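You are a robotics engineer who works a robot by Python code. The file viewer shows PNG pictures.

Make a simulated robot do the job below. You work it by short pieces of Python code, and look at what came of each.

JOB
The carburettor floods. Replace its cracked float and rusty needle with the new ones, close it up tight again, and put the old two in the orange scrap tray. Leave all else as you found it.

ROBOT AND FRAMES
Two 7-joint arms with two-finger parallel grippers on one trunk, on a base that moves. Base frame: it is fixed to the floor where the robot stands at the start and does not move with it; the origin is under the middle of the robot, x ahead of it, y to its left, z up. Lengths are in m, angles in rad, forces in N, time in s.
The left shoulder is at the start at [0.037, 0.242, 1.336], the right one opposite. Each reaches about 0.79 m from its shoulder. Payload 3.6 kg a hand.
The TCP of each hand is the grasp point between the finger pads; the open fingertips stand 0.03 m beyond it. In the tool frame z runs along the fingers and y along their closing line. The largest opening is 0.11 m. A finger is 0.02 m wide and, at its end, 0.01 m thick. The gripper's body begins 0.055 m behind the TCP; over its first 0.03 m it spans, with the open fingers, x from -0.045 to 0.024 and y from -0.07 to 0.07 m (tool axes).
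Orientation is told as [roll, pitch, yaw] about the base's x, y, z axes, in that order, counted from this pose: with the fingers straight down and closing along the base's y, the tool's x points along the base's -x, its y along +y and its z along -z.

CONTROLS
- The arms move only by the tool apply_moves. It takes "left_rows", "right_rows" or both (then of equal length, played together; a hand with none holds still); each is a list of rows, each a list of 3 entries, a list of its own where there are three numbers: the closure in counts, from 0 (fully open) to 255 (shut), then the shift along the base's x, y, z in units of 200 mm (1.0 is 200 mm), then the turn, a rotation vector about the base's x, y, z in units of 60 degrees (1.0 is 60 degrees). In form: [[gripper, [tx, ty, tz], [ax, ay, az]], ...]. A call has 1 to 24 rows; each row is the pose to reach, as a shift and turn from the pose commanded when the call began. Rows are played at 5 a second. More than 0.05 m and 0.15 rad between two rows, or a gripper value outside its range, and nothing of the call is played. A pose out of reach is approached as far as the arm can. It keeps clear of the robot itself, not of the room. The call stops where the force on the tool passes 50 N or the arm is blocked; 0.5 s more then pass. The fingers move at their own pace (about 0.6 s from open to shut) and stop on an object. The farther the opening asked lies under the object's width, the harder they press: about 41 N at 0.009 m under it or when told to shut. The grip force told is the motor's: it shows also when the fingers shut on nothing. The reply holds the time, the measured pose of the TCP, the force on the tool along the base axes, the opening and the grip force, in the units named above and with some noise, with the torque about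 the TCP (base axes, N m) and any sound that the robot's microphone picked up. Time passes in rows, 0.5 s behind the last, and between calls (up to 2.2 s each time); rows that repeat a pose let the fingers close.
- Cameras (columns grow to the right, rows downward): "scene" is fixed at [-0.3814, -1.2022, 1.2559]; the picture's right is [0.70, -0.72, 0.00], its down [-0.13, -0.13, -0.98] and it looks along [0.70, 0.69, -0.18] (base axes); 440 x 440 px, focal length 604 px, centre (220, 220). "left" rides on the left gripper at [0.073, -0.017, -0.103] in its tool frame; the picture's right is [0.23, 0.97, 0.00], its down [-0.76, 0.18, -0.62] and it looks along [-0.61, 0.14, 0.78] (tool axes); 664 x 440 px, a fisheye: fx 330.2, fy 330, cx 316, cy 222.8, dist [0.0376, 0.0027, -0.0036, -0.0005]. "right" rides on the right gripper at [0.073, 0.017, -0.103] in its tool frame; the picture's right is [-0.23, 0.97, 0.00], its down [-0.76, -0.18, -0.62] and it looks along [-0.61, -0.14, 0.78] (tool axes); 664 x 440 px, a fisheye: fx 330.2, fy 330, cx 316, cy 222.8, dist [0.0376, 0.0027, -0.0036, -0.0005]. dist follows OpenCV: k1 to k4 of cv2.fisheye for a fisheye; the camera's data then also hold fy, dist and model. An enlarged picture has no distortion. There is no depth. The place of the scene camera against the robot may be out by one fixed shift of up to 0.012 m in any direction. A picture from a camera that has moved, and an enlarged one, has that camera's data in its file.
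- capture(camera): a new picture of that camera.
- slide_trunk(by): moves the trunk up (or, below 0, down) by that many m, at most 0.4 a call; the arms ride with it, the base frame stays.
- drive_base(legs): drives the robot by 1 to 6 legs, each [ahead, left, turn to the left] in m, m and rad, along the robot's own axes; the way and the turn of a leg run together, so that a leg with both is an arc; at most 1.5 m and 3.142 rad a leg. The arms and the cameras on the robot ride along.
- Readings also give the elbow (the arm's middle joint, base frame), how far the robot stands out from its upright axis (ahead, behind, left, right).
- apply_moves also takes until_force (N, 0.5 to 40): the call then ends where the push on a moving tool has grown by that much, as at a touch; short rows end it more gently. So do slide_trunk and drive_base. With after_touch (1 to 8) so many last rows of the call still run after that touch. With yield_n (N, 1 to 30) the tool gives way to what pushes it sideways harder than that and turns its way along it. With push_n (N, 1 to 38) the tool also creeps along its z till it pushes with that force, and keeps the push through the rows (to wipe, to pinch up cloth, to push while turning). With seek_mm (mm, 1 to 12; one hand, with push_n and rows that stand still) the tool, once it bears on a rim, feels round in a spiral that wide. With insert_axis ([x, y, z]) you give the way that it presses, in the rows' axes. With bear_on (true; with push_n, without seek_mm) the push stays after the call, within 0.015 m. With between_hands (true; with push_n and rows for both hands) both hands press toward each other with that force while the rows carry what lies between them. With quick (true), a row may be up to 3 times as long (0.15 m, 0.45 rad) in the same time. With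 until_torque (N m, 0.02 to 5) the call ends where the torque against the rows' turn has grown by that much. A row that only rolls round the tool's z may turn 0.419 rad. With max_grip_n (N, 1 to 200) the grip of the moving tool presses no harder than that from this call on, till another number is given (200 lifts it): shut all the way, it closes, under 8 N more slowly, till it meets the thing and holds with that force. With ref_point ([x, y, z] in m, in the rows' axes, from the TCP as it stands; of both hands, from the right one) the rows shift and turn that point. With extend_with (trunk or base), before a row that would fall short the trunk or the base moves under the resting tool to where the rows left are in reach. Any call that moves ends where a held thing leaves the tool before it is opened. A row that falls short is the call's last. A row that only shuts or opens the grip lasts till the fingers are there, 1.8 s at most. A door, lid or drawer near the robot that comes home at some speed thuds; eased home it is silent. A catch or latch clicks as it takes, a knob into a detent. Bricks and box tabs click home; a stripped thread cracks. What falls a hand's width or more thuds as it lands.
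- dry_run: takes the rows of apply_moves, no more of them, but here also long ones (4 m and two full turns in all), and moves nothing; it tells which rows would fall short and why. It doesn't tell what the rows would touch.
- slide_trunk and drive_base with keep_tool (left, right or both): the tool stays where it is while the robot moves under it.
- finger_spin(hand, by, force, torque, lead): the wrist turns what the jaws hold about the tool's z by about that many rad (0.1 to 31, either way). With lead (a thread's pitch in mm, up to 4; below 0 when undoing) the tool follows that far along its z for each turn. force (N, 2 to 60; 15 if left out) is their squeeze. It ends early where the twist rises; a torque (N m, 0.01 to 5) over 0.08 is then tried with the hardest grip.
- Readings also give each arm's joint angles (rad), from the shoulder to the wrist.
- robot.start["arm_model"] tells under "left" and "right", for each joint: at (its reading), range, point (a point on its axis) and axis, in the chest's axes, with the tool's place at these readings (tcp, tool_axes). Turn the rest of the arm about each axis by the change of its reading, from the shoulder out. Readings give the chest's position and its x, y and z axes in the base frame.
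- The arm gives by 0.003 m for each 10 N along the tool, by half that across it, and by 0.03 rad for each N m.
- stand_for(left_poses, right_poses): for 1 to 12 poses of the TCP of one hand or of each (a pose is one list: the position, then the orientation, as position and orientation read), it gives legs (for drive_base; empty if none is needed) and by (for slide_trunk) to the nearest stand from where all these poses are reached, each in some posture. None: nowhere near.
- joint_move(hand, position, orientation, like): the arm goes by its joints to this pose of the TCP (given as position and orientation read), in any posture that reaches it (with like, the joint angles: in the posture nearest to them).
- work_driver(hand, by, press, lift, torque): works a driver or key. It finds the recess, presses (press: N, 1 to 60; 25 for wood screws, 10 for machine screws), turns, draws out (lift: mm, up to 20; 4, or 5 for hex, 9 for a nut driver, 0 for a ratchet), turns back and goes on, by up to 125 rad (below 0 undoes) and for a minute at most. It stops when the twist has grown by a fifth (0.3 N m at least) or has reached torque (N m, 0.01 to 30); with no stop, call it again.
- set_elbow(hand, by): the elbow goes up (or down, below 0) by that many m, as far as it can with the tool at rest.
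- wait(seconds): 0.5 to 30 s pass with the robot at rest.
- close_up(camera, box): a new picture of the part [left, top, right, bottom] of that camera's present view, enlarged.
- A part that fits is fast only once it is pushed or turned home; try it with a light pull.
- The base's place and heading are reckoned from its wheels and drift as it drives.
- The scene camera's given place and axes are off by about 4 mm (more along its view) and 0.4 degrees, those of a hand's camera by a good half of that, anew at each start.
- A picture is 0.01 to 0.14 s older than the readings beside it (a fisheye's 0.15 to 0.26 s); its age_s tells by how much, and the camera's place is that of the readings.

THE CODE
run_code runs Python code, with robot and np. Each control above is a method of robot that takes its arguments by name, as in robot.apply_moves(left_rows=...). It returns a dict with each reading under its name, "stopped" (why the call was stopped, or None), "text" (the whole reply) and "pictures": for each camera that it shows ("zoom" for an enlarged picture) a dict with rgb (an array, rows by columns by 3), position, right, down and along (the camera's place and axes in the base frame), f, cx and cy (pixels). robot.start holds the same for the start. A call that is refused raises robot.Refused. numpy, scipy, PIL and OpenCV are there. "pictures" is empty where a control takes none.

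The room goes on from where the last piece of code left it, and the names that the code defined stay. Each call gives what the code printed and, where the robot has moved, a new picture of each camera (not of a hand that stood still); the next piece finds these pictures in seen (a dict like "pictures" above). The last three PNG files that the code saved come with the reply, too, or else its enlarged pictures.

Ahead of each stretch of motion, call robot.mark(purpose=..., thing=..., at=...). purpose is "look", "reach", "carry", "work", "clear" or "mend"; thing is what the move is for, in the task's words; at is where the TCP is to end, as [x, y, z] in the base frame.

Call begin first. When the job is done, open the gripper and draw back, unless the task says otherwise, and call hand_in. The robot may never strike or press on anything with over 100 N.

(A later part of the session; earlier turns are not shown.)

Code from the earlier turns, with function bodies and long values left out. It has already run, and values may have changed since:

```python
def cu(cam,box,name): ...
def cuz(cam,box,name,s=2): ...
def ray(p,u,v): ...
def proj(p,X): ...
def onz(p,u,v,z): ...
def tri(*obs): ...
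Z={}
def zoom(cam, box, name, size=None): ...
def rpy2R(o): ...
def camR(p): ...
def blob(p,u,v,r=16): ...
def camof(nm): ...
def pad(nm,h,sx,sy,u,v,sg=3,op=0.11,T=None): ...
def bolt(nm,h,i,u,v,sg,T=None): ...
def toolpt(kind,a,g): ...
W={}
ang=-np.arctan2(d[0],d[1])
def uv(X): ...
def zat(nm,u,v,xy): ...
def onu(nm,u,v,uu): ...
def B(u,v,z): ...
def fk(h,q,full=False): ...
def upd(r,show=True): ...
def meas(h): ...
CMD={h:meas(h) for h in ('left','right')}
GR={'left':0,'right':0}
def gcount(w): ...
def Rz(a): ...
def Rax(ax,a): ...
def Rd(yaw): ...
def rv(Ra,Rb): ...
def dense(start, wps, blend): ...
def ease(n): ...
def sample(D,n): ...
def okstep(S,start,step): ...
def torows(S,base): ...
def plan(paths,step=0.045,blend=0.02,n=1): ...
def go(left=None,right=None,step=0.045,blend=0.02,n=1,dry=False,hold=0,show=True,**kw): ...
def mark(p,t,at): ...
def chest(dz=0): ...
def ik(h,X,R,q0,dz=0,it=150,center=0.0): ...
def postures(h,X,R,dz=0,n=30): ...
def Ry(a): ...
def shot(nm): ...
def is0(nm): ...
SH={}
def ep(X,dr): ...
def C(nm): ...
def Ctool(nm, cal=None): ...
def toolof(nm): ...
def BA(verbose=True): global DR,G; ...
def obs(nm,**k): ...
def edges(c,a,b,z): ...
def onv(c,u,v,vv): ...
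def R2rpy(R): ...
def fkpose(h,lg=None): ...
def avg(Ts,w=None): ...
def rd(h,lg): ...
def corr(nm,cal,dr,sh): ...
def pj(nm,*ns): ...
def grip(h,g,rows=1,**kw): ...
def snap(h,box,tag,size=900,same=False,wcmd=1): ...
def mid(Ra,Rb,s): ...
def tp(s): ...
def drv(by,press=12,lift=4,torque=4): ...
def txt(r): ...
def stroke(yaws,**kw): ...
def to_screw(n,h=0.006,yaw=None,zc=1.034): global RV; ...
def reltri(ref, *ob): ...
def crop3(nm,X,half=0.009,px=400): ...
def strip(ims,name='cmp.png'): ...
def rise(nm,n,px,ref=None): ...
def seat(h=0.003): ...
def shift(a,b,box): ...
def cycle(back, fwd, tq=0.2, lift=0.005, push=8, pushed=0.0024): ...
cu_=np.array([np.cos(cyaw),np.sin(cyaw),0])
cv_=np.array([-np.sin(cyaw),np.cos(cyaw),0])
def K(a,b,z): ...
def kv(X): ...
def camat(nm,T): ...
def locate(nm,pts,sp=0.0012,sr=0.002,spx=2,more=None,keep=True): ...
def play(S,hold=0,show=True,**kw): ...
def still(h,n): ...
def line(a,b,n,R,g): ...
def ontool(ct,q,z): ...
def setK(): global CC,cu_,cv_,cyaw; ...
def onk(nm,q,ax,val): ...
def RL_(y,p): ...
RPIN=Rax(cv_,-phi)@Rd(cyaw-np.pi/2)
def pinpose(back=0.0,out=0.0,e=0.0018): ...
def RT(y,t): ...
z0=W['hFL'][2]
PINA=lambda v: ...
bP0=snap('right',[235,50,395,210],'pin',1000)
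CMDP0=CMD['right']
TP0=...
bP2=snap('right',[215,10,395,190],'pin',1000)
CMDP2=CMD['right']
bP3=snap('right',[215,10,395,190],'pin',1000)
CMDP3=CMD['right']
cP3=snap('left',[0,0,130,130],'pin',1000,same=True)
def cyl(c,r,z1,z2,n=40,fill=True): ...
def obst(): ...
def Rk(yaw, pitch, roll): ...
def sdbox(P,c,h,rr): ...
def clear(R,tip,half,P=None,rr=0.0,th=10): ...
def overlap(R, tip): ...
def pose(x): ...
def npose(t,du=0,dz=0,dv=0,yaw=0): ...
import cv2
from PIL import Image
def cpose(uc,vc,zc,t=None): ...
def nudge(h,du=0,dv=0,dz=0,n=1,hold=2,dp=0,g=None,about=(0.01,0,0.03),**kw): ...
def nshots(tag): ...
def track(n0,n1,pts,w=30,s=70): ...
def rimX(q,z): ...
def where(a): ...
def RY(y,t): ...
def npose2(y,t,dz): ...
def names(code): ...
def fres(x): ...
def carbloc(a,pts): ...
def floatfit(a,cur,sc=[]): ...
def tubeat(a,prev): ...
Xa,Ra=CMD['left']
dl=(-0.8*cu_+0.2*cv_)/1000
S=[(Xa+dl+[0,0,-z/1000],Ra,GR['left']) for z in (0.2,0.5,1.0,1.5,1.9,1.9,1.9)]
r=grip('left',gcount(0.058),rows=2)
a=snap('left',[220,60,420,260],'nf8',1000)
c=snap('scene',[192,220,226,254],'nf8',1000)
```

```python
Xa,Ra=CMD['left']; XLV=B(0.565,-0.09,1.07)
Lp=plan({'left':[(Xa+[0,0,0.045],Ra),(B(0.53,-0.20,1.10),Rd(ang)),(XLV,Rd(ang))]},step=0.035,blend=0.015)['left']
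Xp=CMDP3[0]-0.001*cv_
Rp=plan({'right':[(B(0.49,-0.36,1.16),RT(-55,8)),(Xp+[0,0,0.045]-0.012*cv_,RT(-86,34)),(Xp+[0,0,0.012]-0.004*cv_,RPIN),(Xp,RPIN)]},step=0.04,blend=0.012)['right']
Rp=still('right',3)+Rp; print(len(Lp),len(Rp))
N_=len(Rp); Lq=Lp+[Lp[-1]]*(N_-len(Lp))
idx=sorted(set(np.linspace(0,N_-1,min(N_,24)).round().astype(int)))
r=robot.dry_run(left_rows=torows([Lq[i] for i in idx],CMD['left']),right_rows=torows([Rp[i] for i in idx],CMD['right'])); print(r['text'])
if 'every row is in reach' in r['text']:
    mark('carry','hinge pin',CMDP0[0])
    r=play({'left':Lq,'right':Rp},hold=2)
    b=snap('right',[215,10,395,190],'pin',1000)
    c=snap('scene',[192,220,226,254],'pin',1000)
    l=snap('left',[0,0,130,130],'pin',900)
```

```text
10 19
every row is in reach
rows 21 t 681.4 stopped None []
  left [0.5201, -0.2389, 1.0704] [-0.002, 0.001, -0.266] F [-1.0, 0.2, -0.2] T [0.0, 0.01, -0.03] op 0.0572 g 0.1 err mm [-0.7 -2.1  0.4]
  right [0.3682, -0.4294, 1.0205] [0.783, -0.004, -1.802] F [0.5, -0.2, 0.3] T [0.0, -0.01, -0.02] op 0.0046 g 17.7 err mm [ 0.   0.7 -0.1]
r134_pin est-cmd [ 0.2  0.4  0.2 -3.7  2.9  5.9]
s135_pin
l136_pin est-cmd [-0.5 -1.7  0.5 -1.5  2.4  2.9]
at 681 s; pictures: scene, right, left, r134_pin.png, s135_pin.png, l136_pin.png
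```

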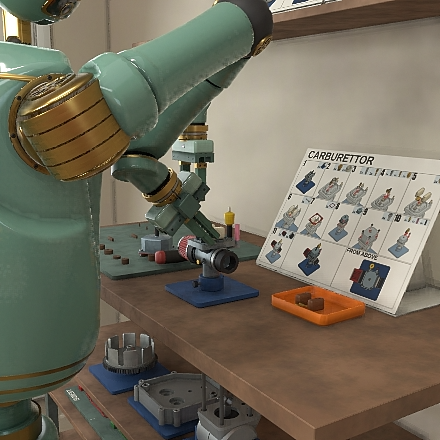

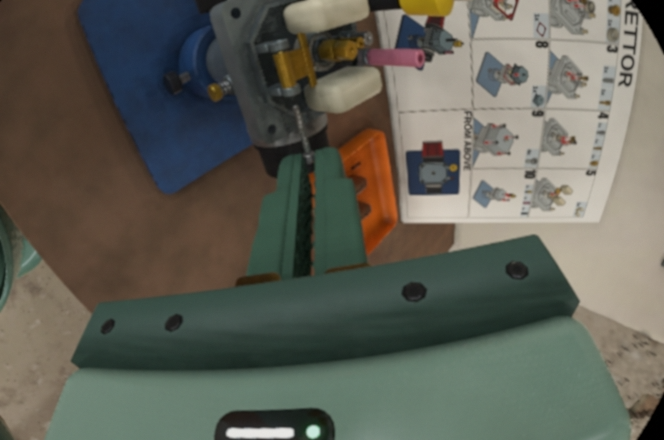

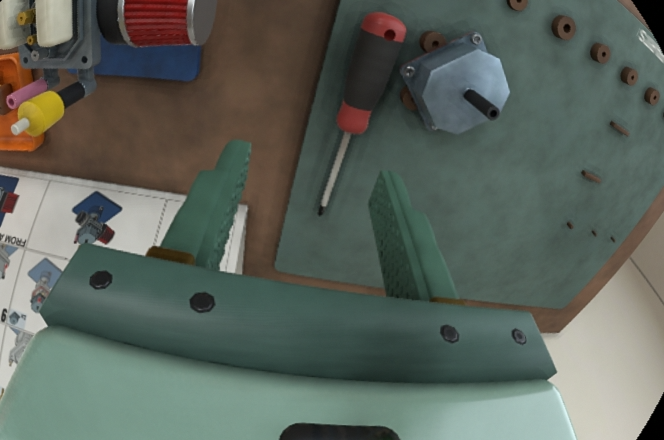

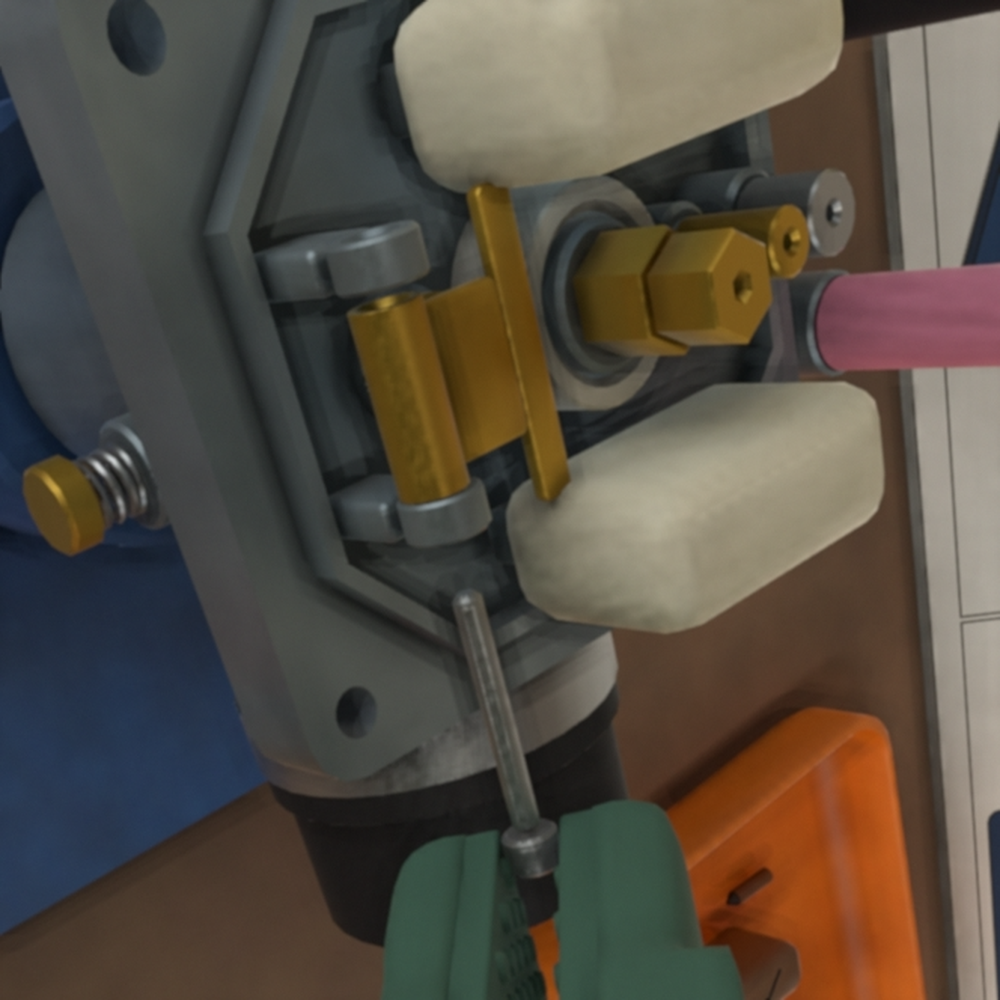

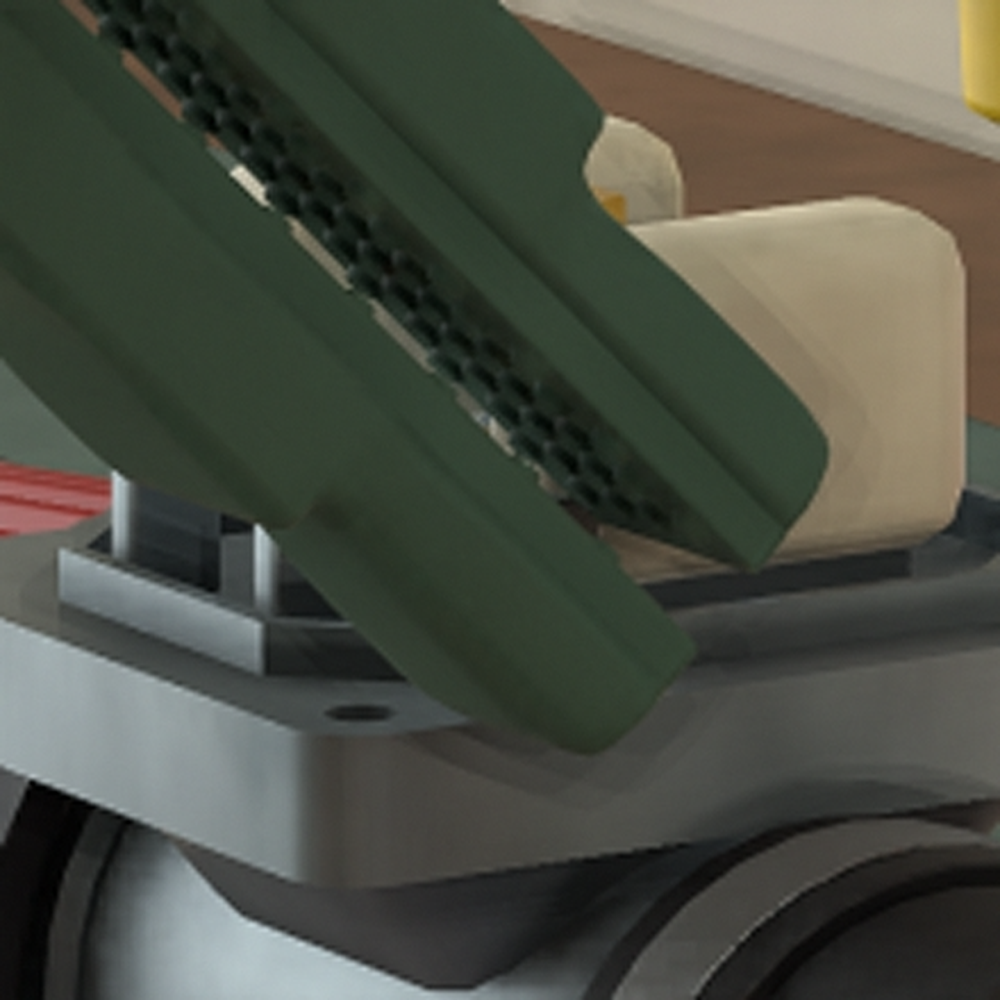

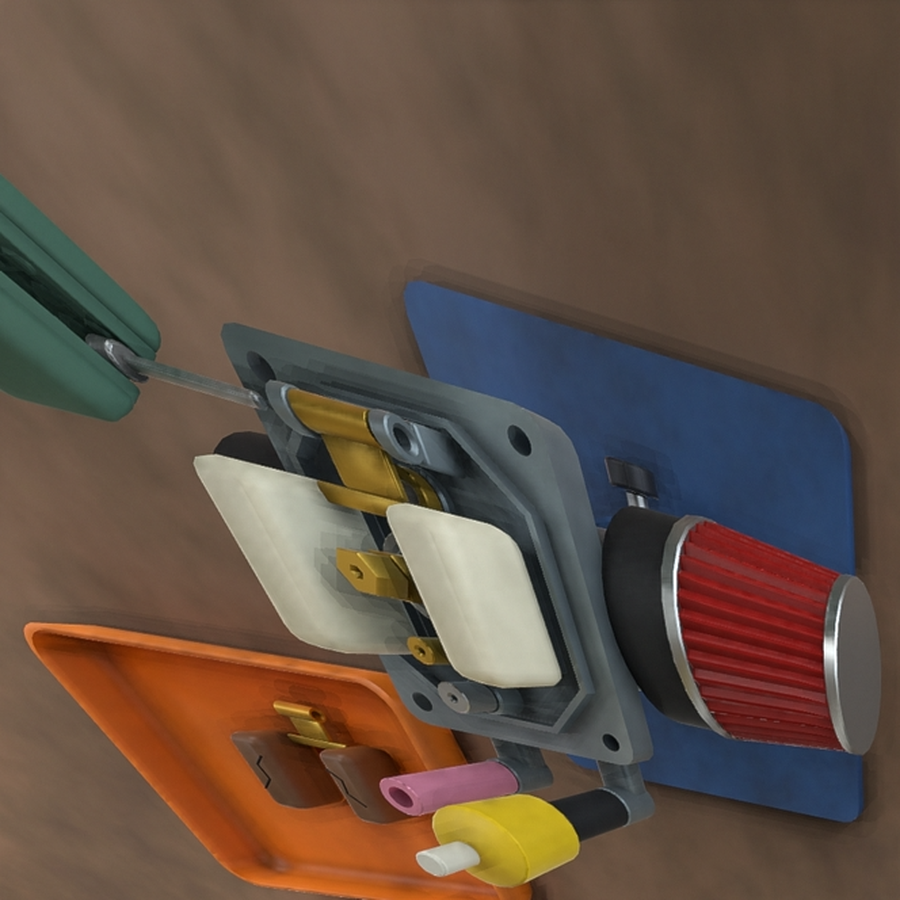

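```python
Tr=carbloc(b,dict(hFL=(137,37),hFR=(356,712),jet=(743,288),j2=(794,241),j3=(836,212)))
Tl=carbloc(l,dict(hFL=(519,440),hBL=(611,741),hBR=(423,701),jet=(356,572),j2=(421,651),j3=(453,697)))
def kk(X): return np.round((kv(X)-[0,0,z0])*1000,2)
tipW,e1=tri((C(b),468,602),(C(l),258,402)); hdW,e2=tri((C(b),526,826),(C(l),140,367))
print('tip',kk(tipW),e1,'neck',kk(hdW),e2)
PT=Tr[1].T@(tipW-Tr[0]); PH=Tr[1].T@(hdW-Tr[0]); print(np.round(PT*1000,2),np.round(PH*1000,2))
print('far ring hole',np.round((onk(l,(403,438),1,0.0112)-[0,0,z0])*1000,2))
im=Z[b]['rgb'].copy()
for vv in np.arange(-40,14,2): cv2.circle(im,tuple(int(round(x)) for x in proj(C(b),K(-0.0251,vv/1000,z0+0.0128))),2,(255,0,0),-1)
Image.fromarray(im).save('ov1.png')
im=Z[l]['rgb'].copy()
for vv in np.arange(-40,14,2): cv2.circle(im,tuple(int(round(x)) for x in proj(C(l),K(-0.0251,vv/1000,z0+0.0128))),1,(255,0,0),-1)
Image.fromarray(im[280:520,60:480]).resize((1260,720),Image.LANCZOS).save('ov2.png')
```

```text
locate d [-0.6  0.2 -0.1 -0.   1.  -0.1] res [ 0.6 -1.2  1.   2.   1.1 -1.  -1.8  0.7 -1.1 -0. ]
locate d [-0.3  0.2  0.  -0.   0.1 -0.1] res [-0.5 -0.5 -0.4  1.  -0.5  0.2  0.9 -0.4 -0.1 -0.5  0.6  0.4]
tip [-24.62 -17.13  12.53] [0.0002, 0.0002] neck [-24.93 -38.35  12.41] [0.0001, 0.0001]
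[31.54  0.12 28.48] [10.33 -0.36 28.31]
far ring hole [-25.03  11.2   13.64]
at 681 s; pictures: ov1.png, ov2.png
```

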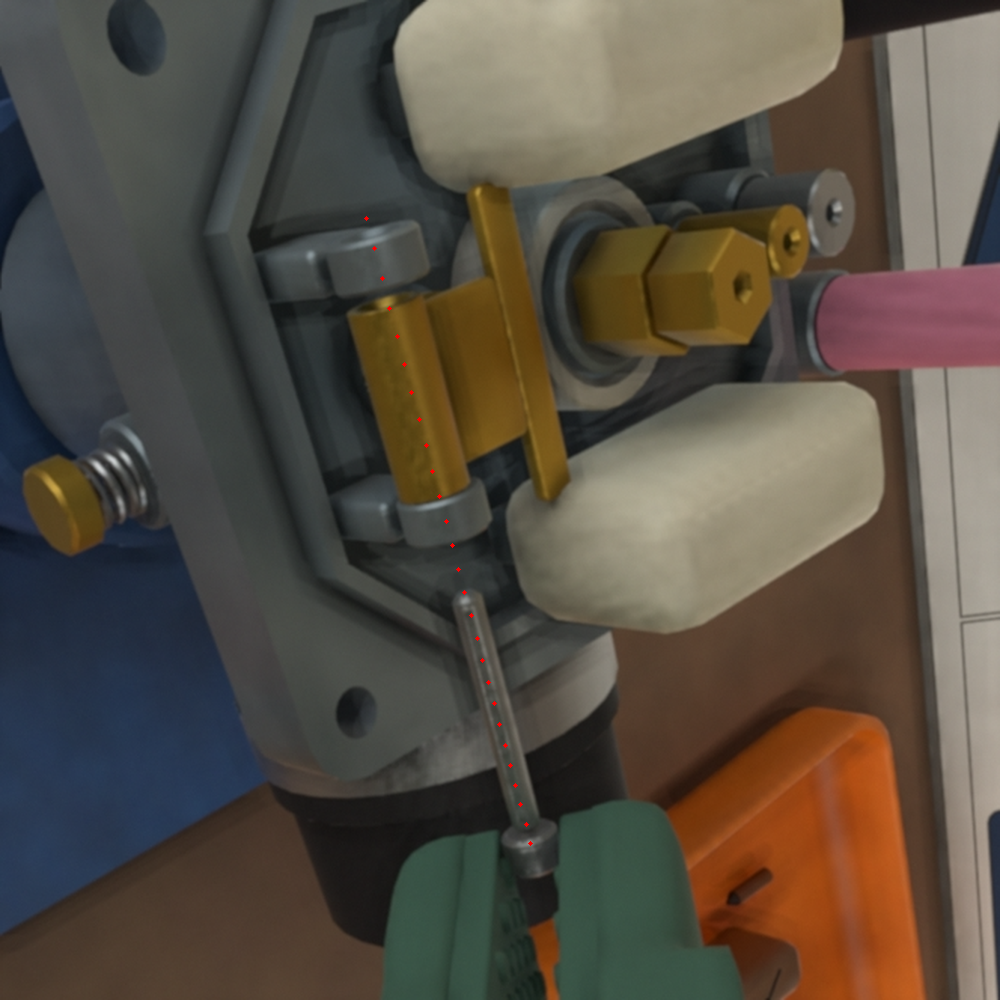

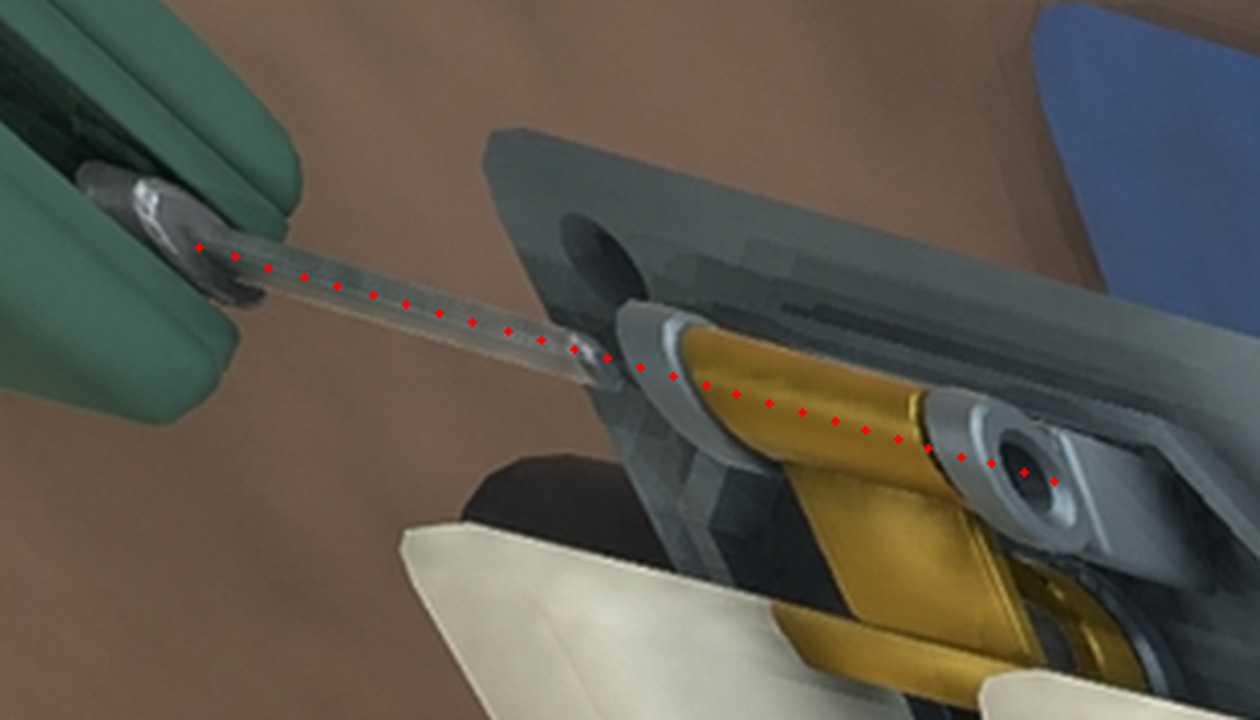

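```python
mark('work','hinge pin',CMDP0[0])
PTS=['hFL','hFR','jet','j2','j3']
def pinat(b,prev):
    qs=[proj(C(prev),W[k]) for k in PTS]
    tr=track(prev,b,qs,w=22,s=130)
    T=locate(b,[(W[k],np.array(t[:2])+q-np.round(q)) for k,t,q in zip(PTS,tr,qs) if t[2]>0.8 and 22<t[1]<978 and 22<q[1]<978])
    print('tip',kk(T[0]+T[1]@PT),'neck',kk(T[0]+T[1]@PH)); return T
def pshots(tag):
    return snap('right',[215,10,395,190],tag,1000), snap('left',[0,0,130,130],tag,900)
def ovl(l):
    im=Z[l]['rgb'].copy()
    for vv in np.arange(-40,14,2): cv2.circle(im,tuple(int(round(x)) for x in proj(C('l136_pin'),K(-0.02505,vv/1000,z0+0.0129))),1,(255,0,0),-1)
    Image.fromarray(im[280:520,60:480]).resize((1260,720),Image.LANCZOS).save('ov2.png')
bprev=b
r=nudge('right',-0.4,4.3,0.35,n=2,hold=2)
b,l=pshots('pin2'); T=pinat(b,bprev); ovl(l)
```

```text
rows 4 t 682.3 stopped None []
  right [0.3687, -0.426, 1.0214] [0.782, -0.006, -1.8] F [-1.2, -0.5, 0.3] T [0.03, 0.02, 0.01] op 0.0046 g 17.6 err mm [-0.1 -0.2  0.4]
  mean [-0.6, 0.3, 0.11]
r137_pin2 est-cmd [-0.1  0.2  0.4 -3.5  4.5  6. ]
l138_pin2 est-cmd [-0.3 -1.2  0.4 -1.6  2.5  3.7]
locate d [-0.5 -0.9 -0.2 -0.   0.1  0.1] res [ 0.   0.2 -0.2 -0.1  0.2  0.4  0.3 -0.1 -0.4 -0.4]
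tip [-24.87 -14.01  12.92] neck [-25.18 -35.23  12.79]
at 682 s; pictures: scene, right, r137_pin2.png, l138_pin2.png, ov2.png
```

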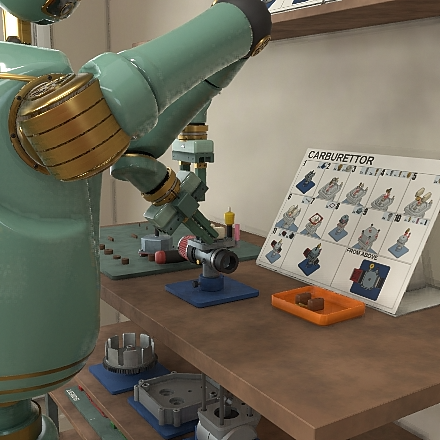

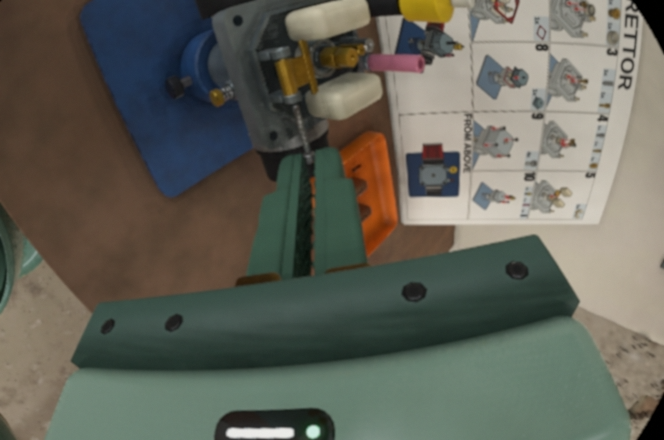

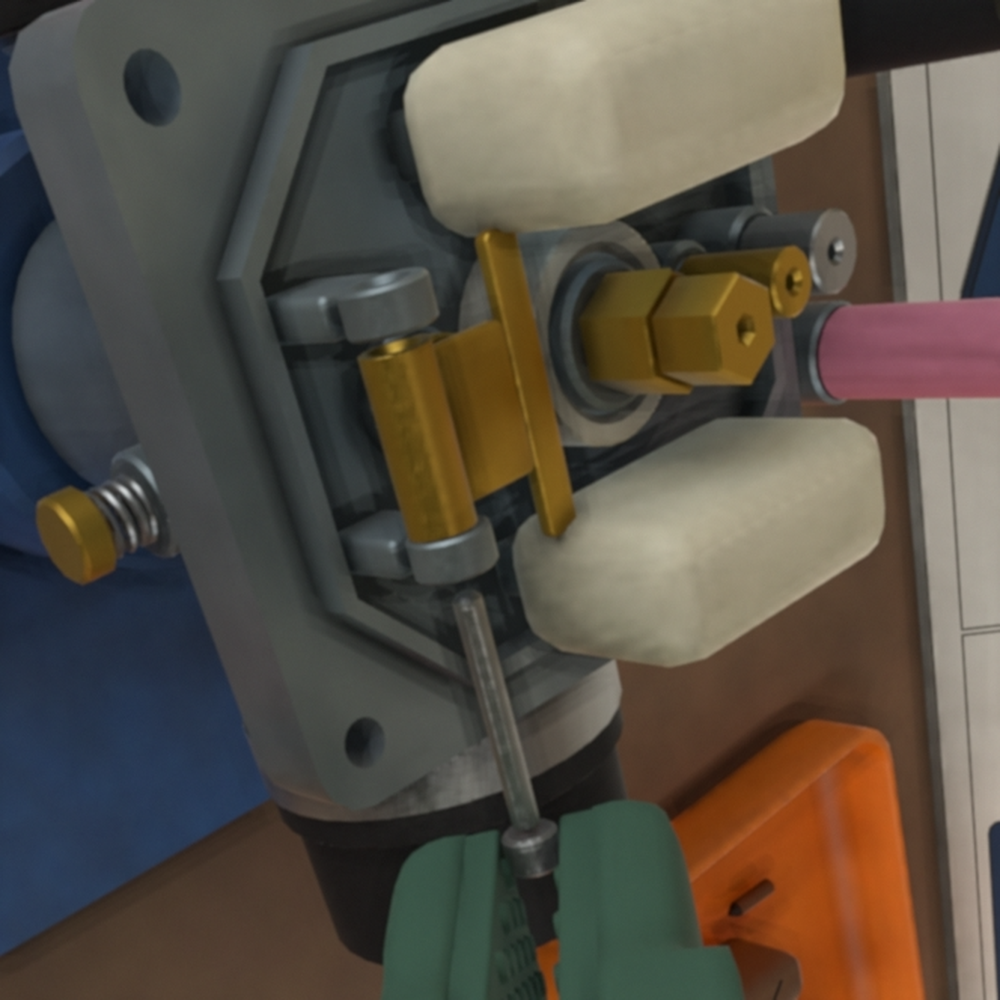

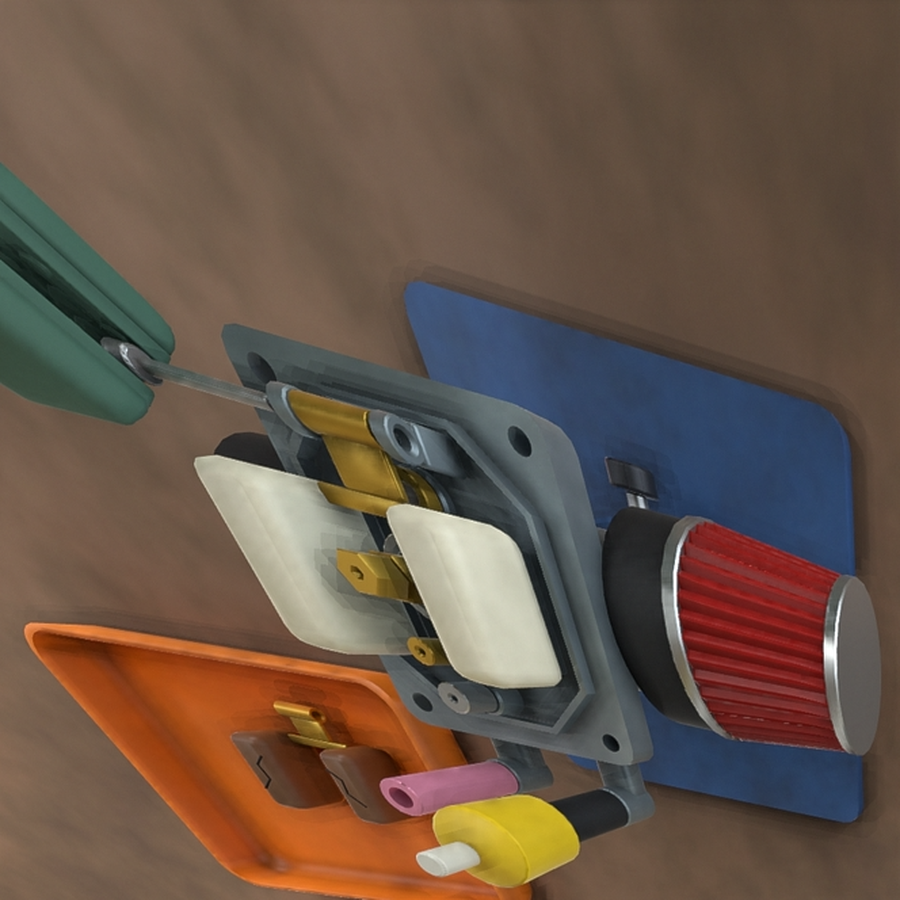

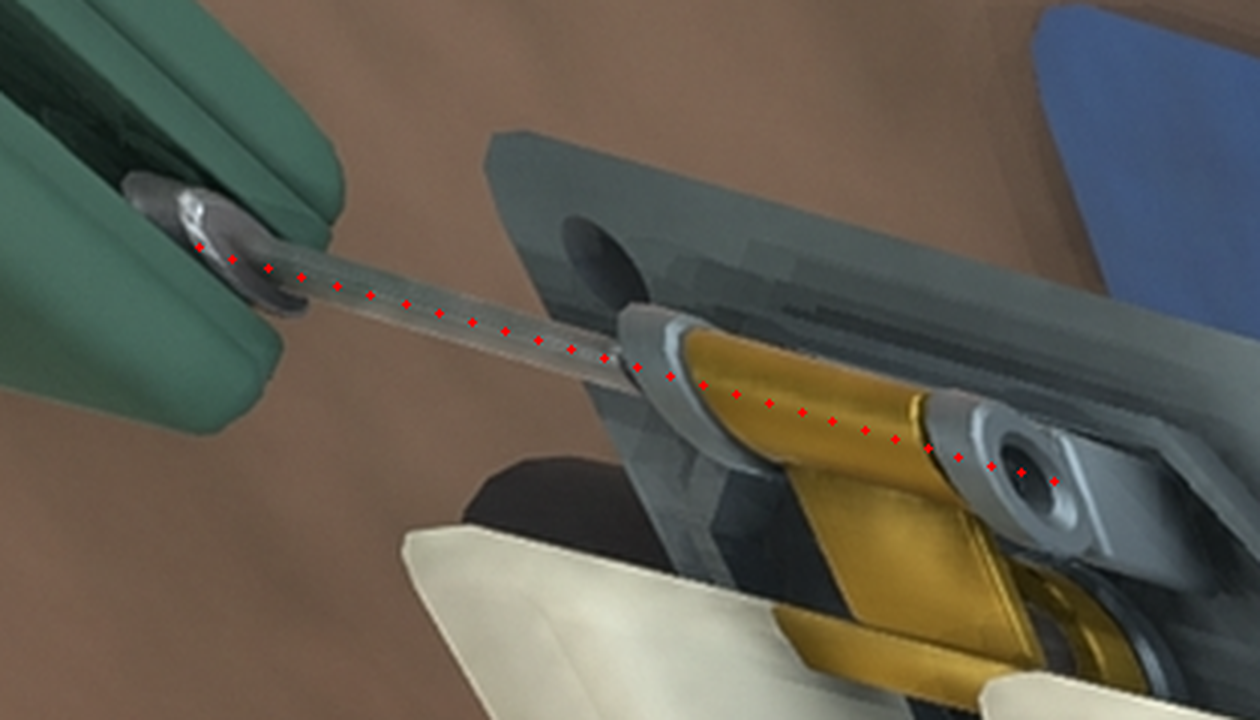

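```python
bprev=b
r=nudge('right',0,10.0,0,n=6,hold=0,until_force=3.5)
b,l=pshots('pin3'); T=pinat(b,bprev); ovl(l)
```

```text
rows 6 t 683.8 stopped None []
  right [0.3712, -0.4165, 1.022] [0.782, -0.006, -1.8] F [1.7, 1.0, -0.8] T [-0.05, -0.01, -0.02] op 0.0046 g 18.0 err mm [ 0.  -0.4  1. ]
  mean None
r139_pin3 est-cmd [-0.3 -0.4  0.5 -4.3  4.6  6.8]
l140_pin3 est-cmd [-0.2 -1.2  0.3 -1.6  2.6  3.7]
locate d [ 12.  -12.9 -12.5 -18.1   0.2  37.8] res [ 25.5  73.2 -68.6  12.6   6.  -34.2  11.7 -34.6  16.4 -34.3]
tip [-11.06 -12.79   0.1 ] neck [-10.55 -34.01   0.36]
at 684 s; pictures: scene, right, r139_pin3.png, l140_pin3.png, ov2.png
```

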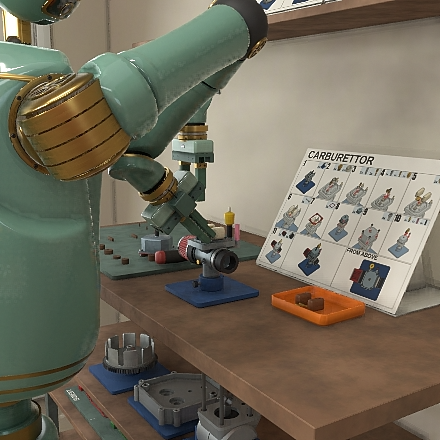

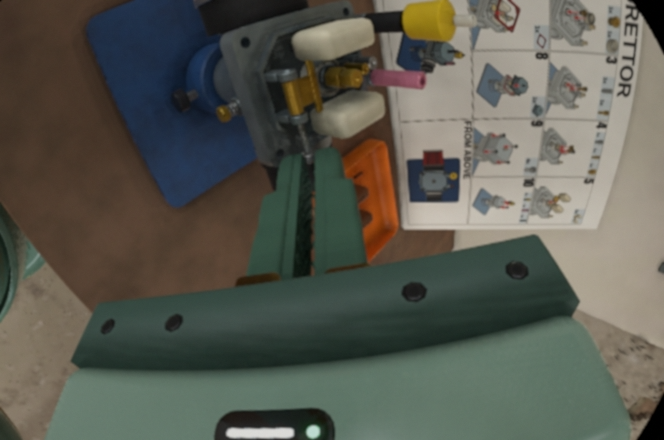

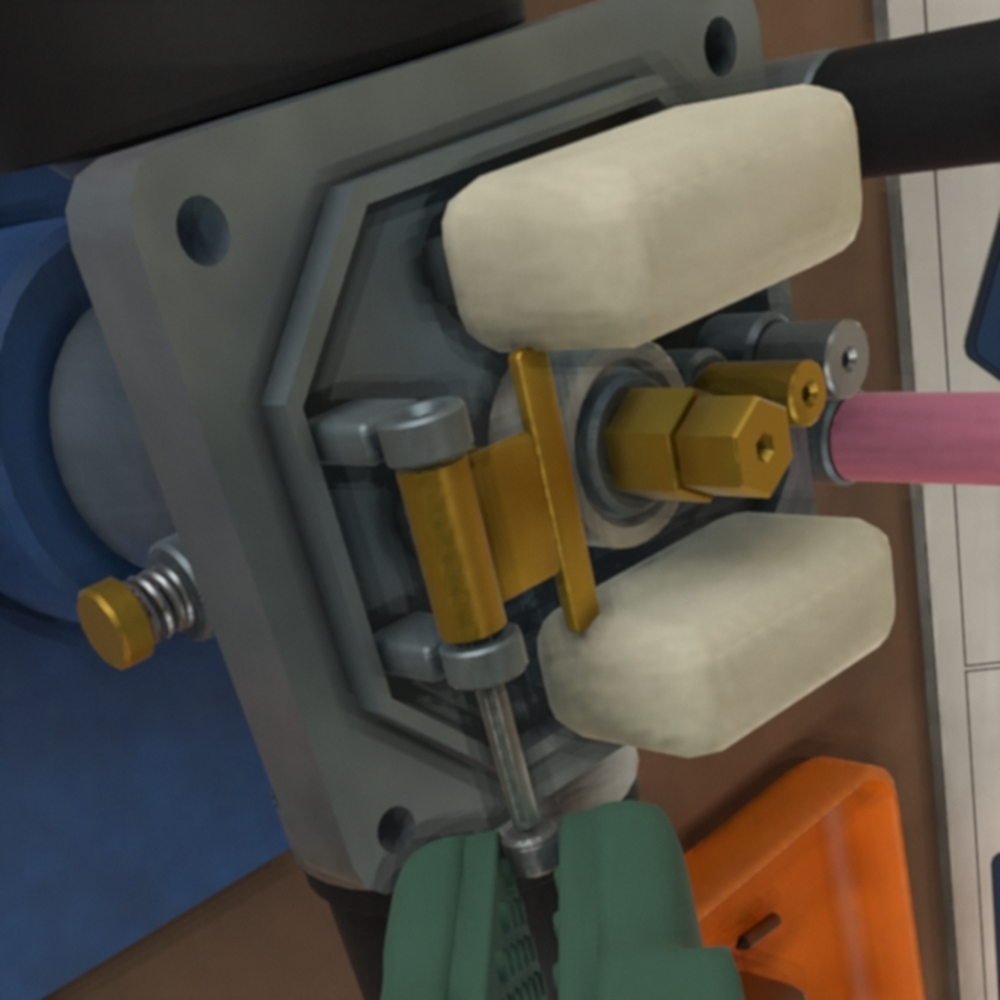

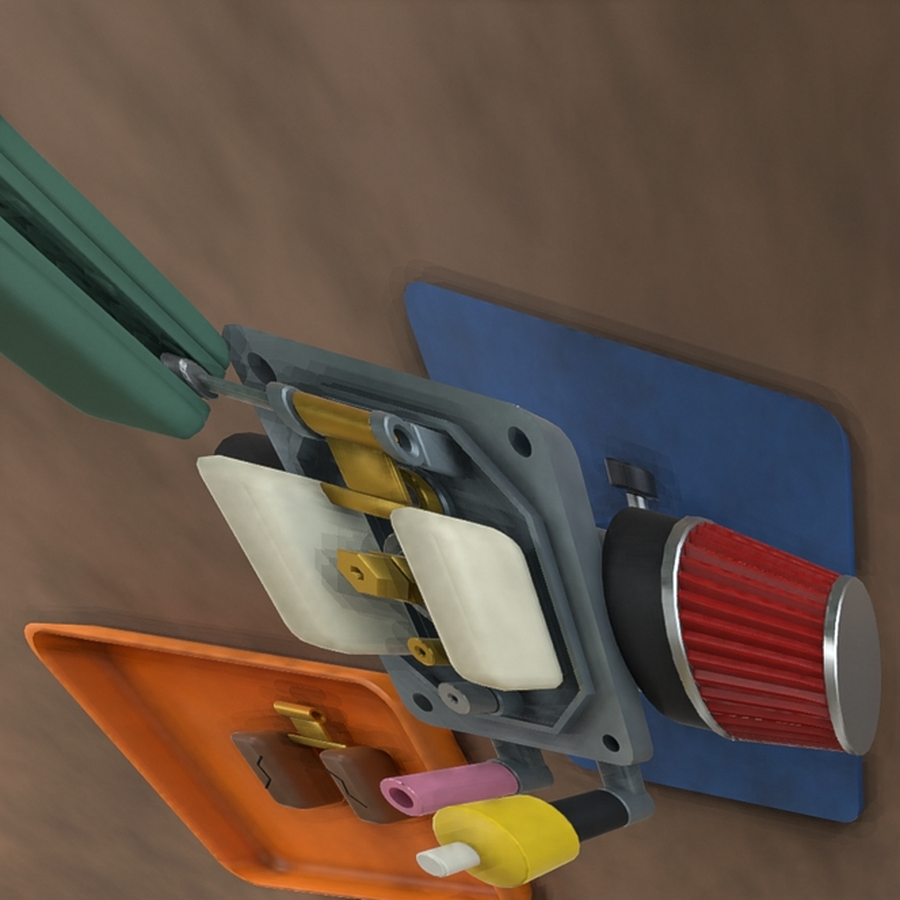

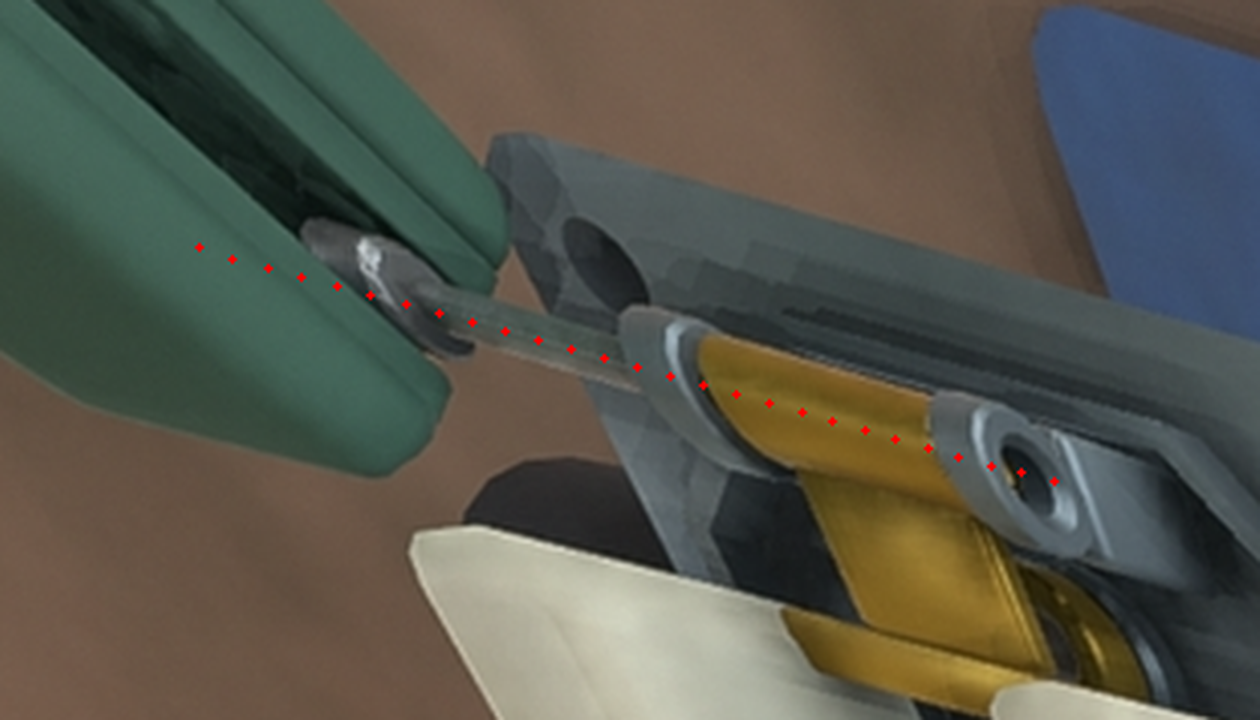

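```python
SH.pop(shot(b),None)
T=carbloc(b,dict(hFL=(203,231),hBL=(720,46),jet=(766,448),j2=(811,392),j3=(851,358)))
nk=kk(T[0]+T[1]@PH); print('tip',kk(T[0]+T[1]@PT),'neck',nk)
def pinat(b,prev):
    qs=[proj(C(prev),W[k]) for k in PTS2]; q2=[proj(C(b),W[k]) for k in PTS2]
    A=cv2.copyMakeBorder(cv2.cvtColor(Z[prev]['rgb'],cv2.COLOR_RGB2GRAY),200,200,200,200,cv2.BORDER_REPLICATE); Bm=cv2.copyMakeBorder(cv2.cvtColor(Z[b]['rgb'],cv2.COLOR_RGB2GRAY),200,200,200,200,cv2.BORDER_REPLICATE)
    pts=[]
    for k,q,p2 in zip(PTS2,qs,q2):
        if min(*q,*p2)<22 or max(*q,*p2)>978: continue
        x,y=np.round(q).astype(int)+200; x2,y2=np.round(p2).astype(int)+200; w=20; s=32
        m=cv2.matchTemplate(Bm[y2-w-s:y2+w+s+1,x2-w-s:x2+w+s+1],A[y-w:y+w+1,x-w:x+w+1],cv2.TM_CCOEFF_NORMED); _,sc,_,lc=cv2.minMaxLoc(m)
        if sc>0.75: pts.append((W[k],np.array([x2-200+lc[0]-s,y2-200+lc[1]-s])+q-np.round(q)))
    T=locate(b,pts); print('tip',kk(T[0]+T[1]@PT),'neck',kk(T[0]+T[1]@PH)); return T
PTS2=['hFL','hBL','jet','j2','j3']
bprev=b
r=nudge('right',float(np.clip(-25.1-nk[0],-.4,.4)),-11.3-nk[1]+0.8,float(np.clip(12.9-nk[2],-.4,.4)),n=9,hold=1,until_force=5)
b,l=pshots('pin4'); T=pinat(b,bprev); ovl(l)
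```

```text
locate d [-0.6 -1.1 -0.4  0.4 -0.5 -0.7] res [ 0.2 -0.1  2.2 -0.7  0.1 -0.2 -1.1  1.1 -1.5  0.3]
tip [-24.96  -4.66  12.77] neck [-25.26 -25.88  12.65]
rows 10 t 686.2 stopped stopped in row 10 (right hand): the force on the tool changed by as much as was asked; the commanded pose now lies on the row's line, as far along as the tool got ["stopped in row 10 (right hand): the force on the tool changed by as much as was asked; the commanded pose now lies on the row's line, as far along as the tool got"]
  right [0.3733, -0.4052, 1.0205] [0.779, -0.008, -1.804] F [1.5, -0.4, -0.7] T [-0.04, -0.03, 0.03] op 0.0046 g 18.8 err mm [0. 0. 0.]
  mean None
r141_pin4 est-cmd [ 0.4  0.4 -0.  -0.4 -0.9 -0. ]
l142_pin4 est-cmd [-0.1 -1.2  0.3 -1.6  2.7  3.8]
locate d [-0.   0.8  0.2  0.1 -0.   0.8] res [-0.1  0.6  0.  -0.7  0.1  0.6  0.3 -0.  -0.4 -0.8]
tip [-24.94   9.05  12.37] neck [-25.29 -12.17  12.32]
at 686 s; pictures: scene, right, r141_pin4.png, l142_pin4.png, ov2.png
```

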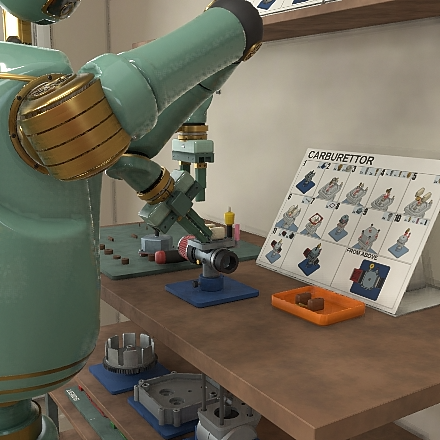

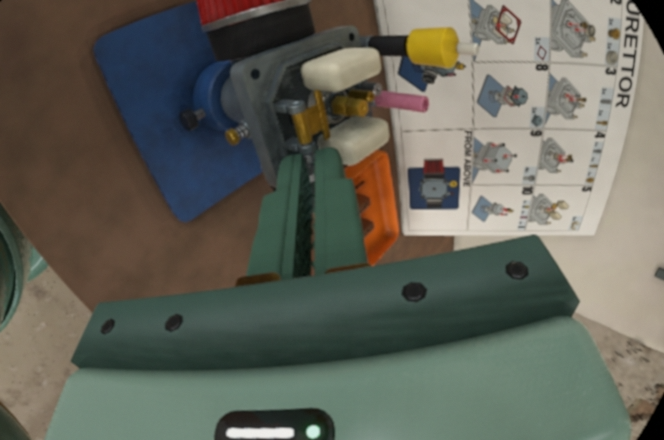

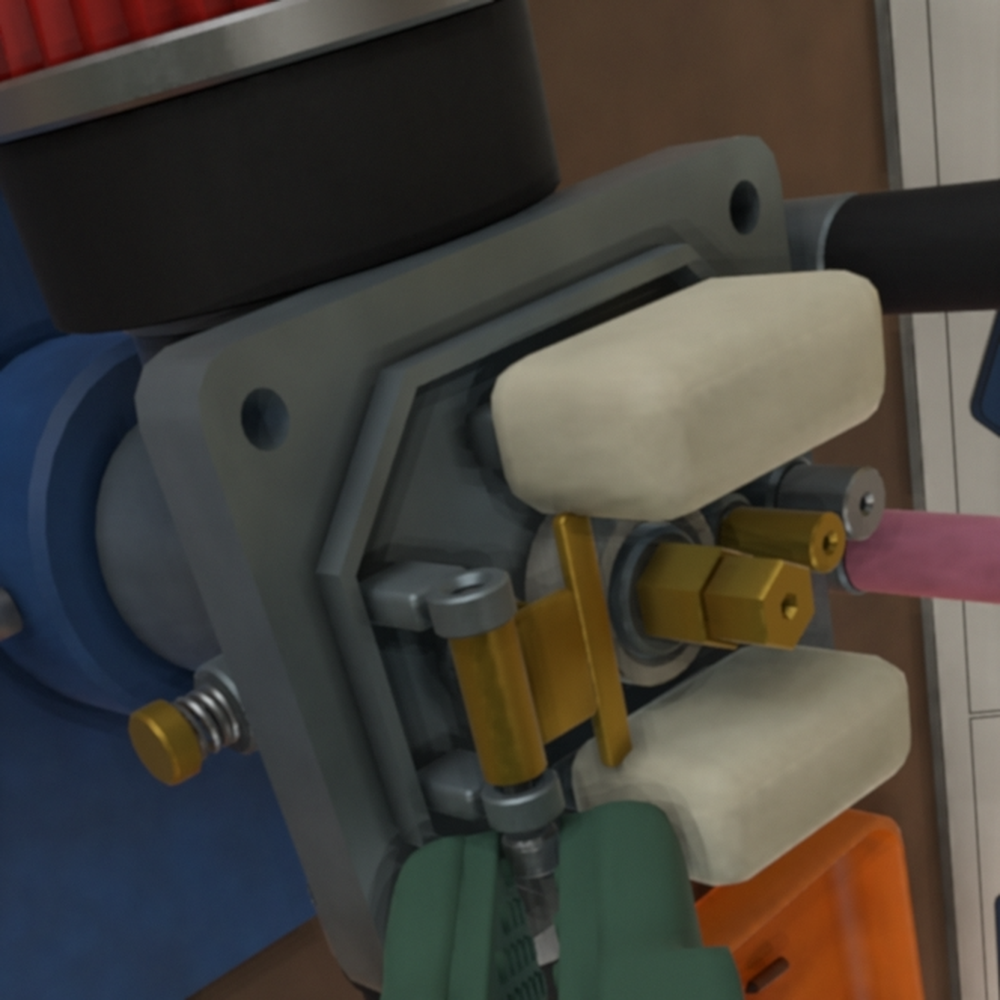

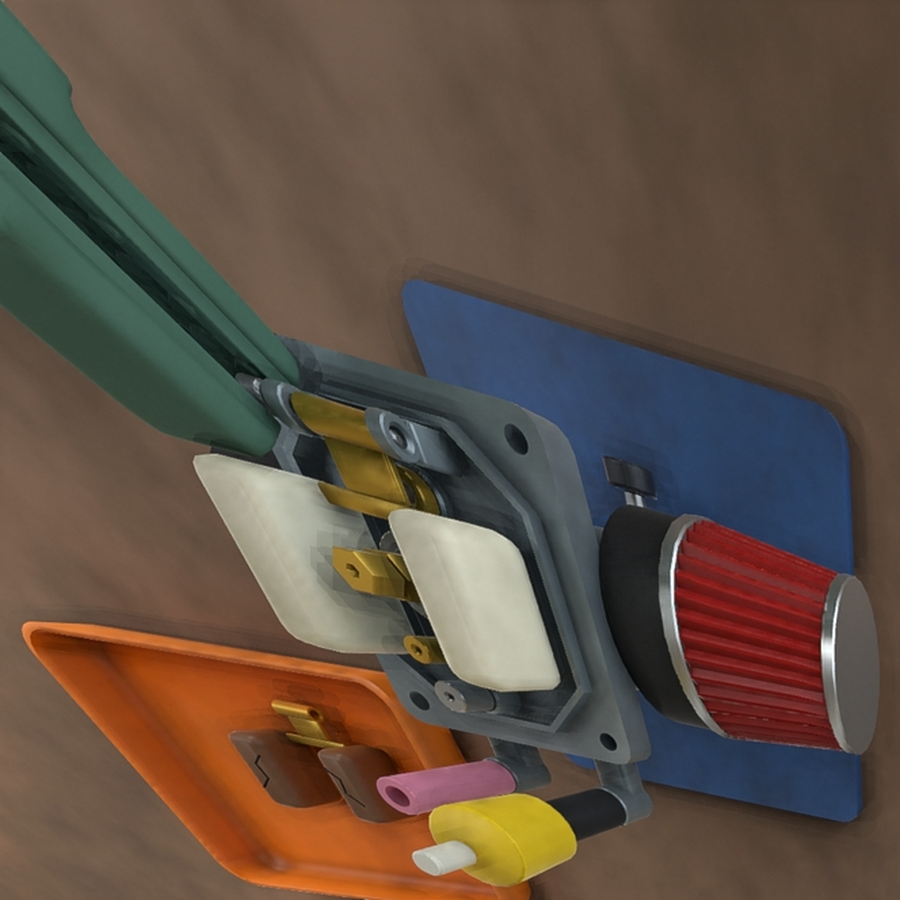

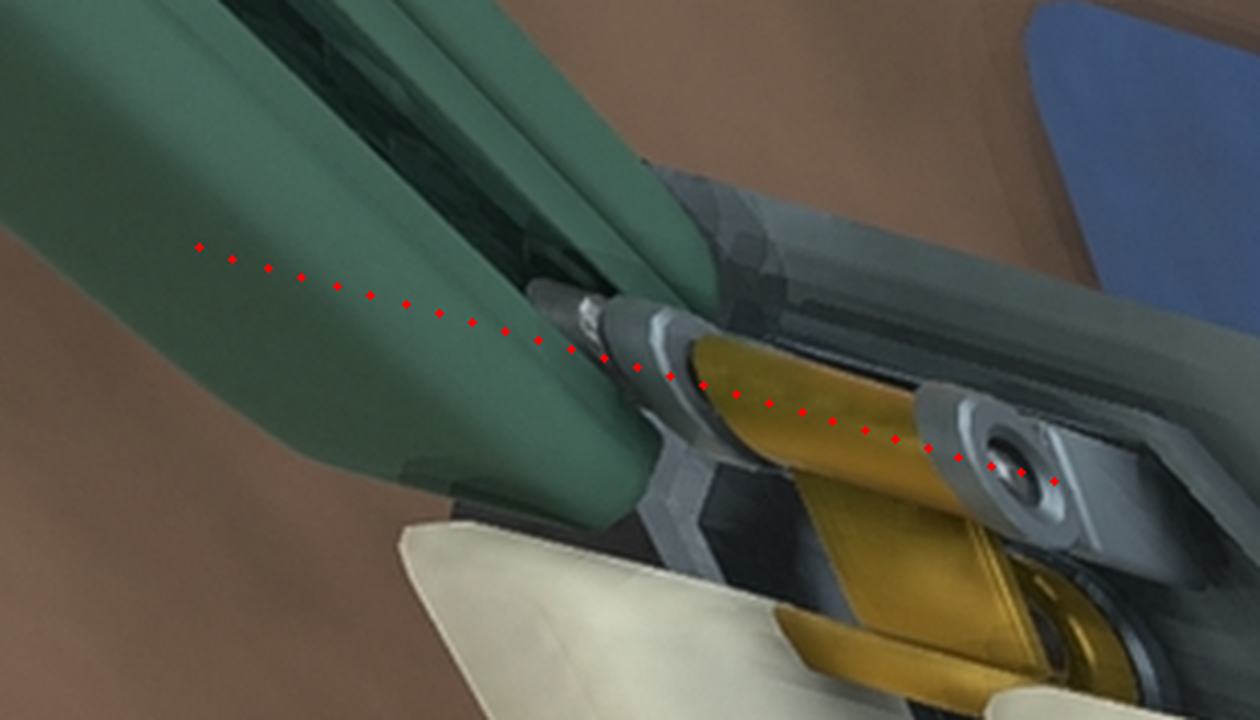

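```python
bprev=b
r=nudge('right',0.0,2.0,0.4,n=3,hold=3,until_force=12)
b,l=pshots('pin5'); T=pinat(b,bprev); ovl(l)
F=np.array(r.get('right_mean force',[0,0,0])); print(np.round([F@cu_,F@cv_,F[2]],2))
b2=snap('right',[235,50,395,210],'pin5b',1000,same=False)
```

```text
rows 6 t 687.6 stopped None []
  right [0.3747, -0.4036, 1.0203] [0.779, -0.008, -1.806] F [-0.4, -1.4, -1.3] T [0.03, 0.02, 0.01] op 0.0046 g 17.5 err mm [ 0.9 -0.3 -0.6]
  mean [-0.29, -0.92, -1.54]
r143_pin5 est-cmd [ 0.9 -0.1 -0.4 -1.1 -0.1 -2. ]
l144_pin5 est-cmd [-0.2 -1.3  0.4 -1.5  2.6  3.7]
locate d [-0.4 -0.4  0.2  0.   0.1  0.3] res [ 0.   0.3 -0.3 -0.5  0.5  0.  -0.2  0.3 -0.1 -0.1]
tip [-24.5    9.39  12.39] neck [-24.9  -11.83  12.36]
[-0.07 -0.96 -1.54]
r145_pin5b est-cmd [ 0.9 -0.1 -0.4 -1.1 -0.1 -2. ]
at 688 s; pictures: scene, l144_pin5.png, ov2.png, r145_pin5b.png
```

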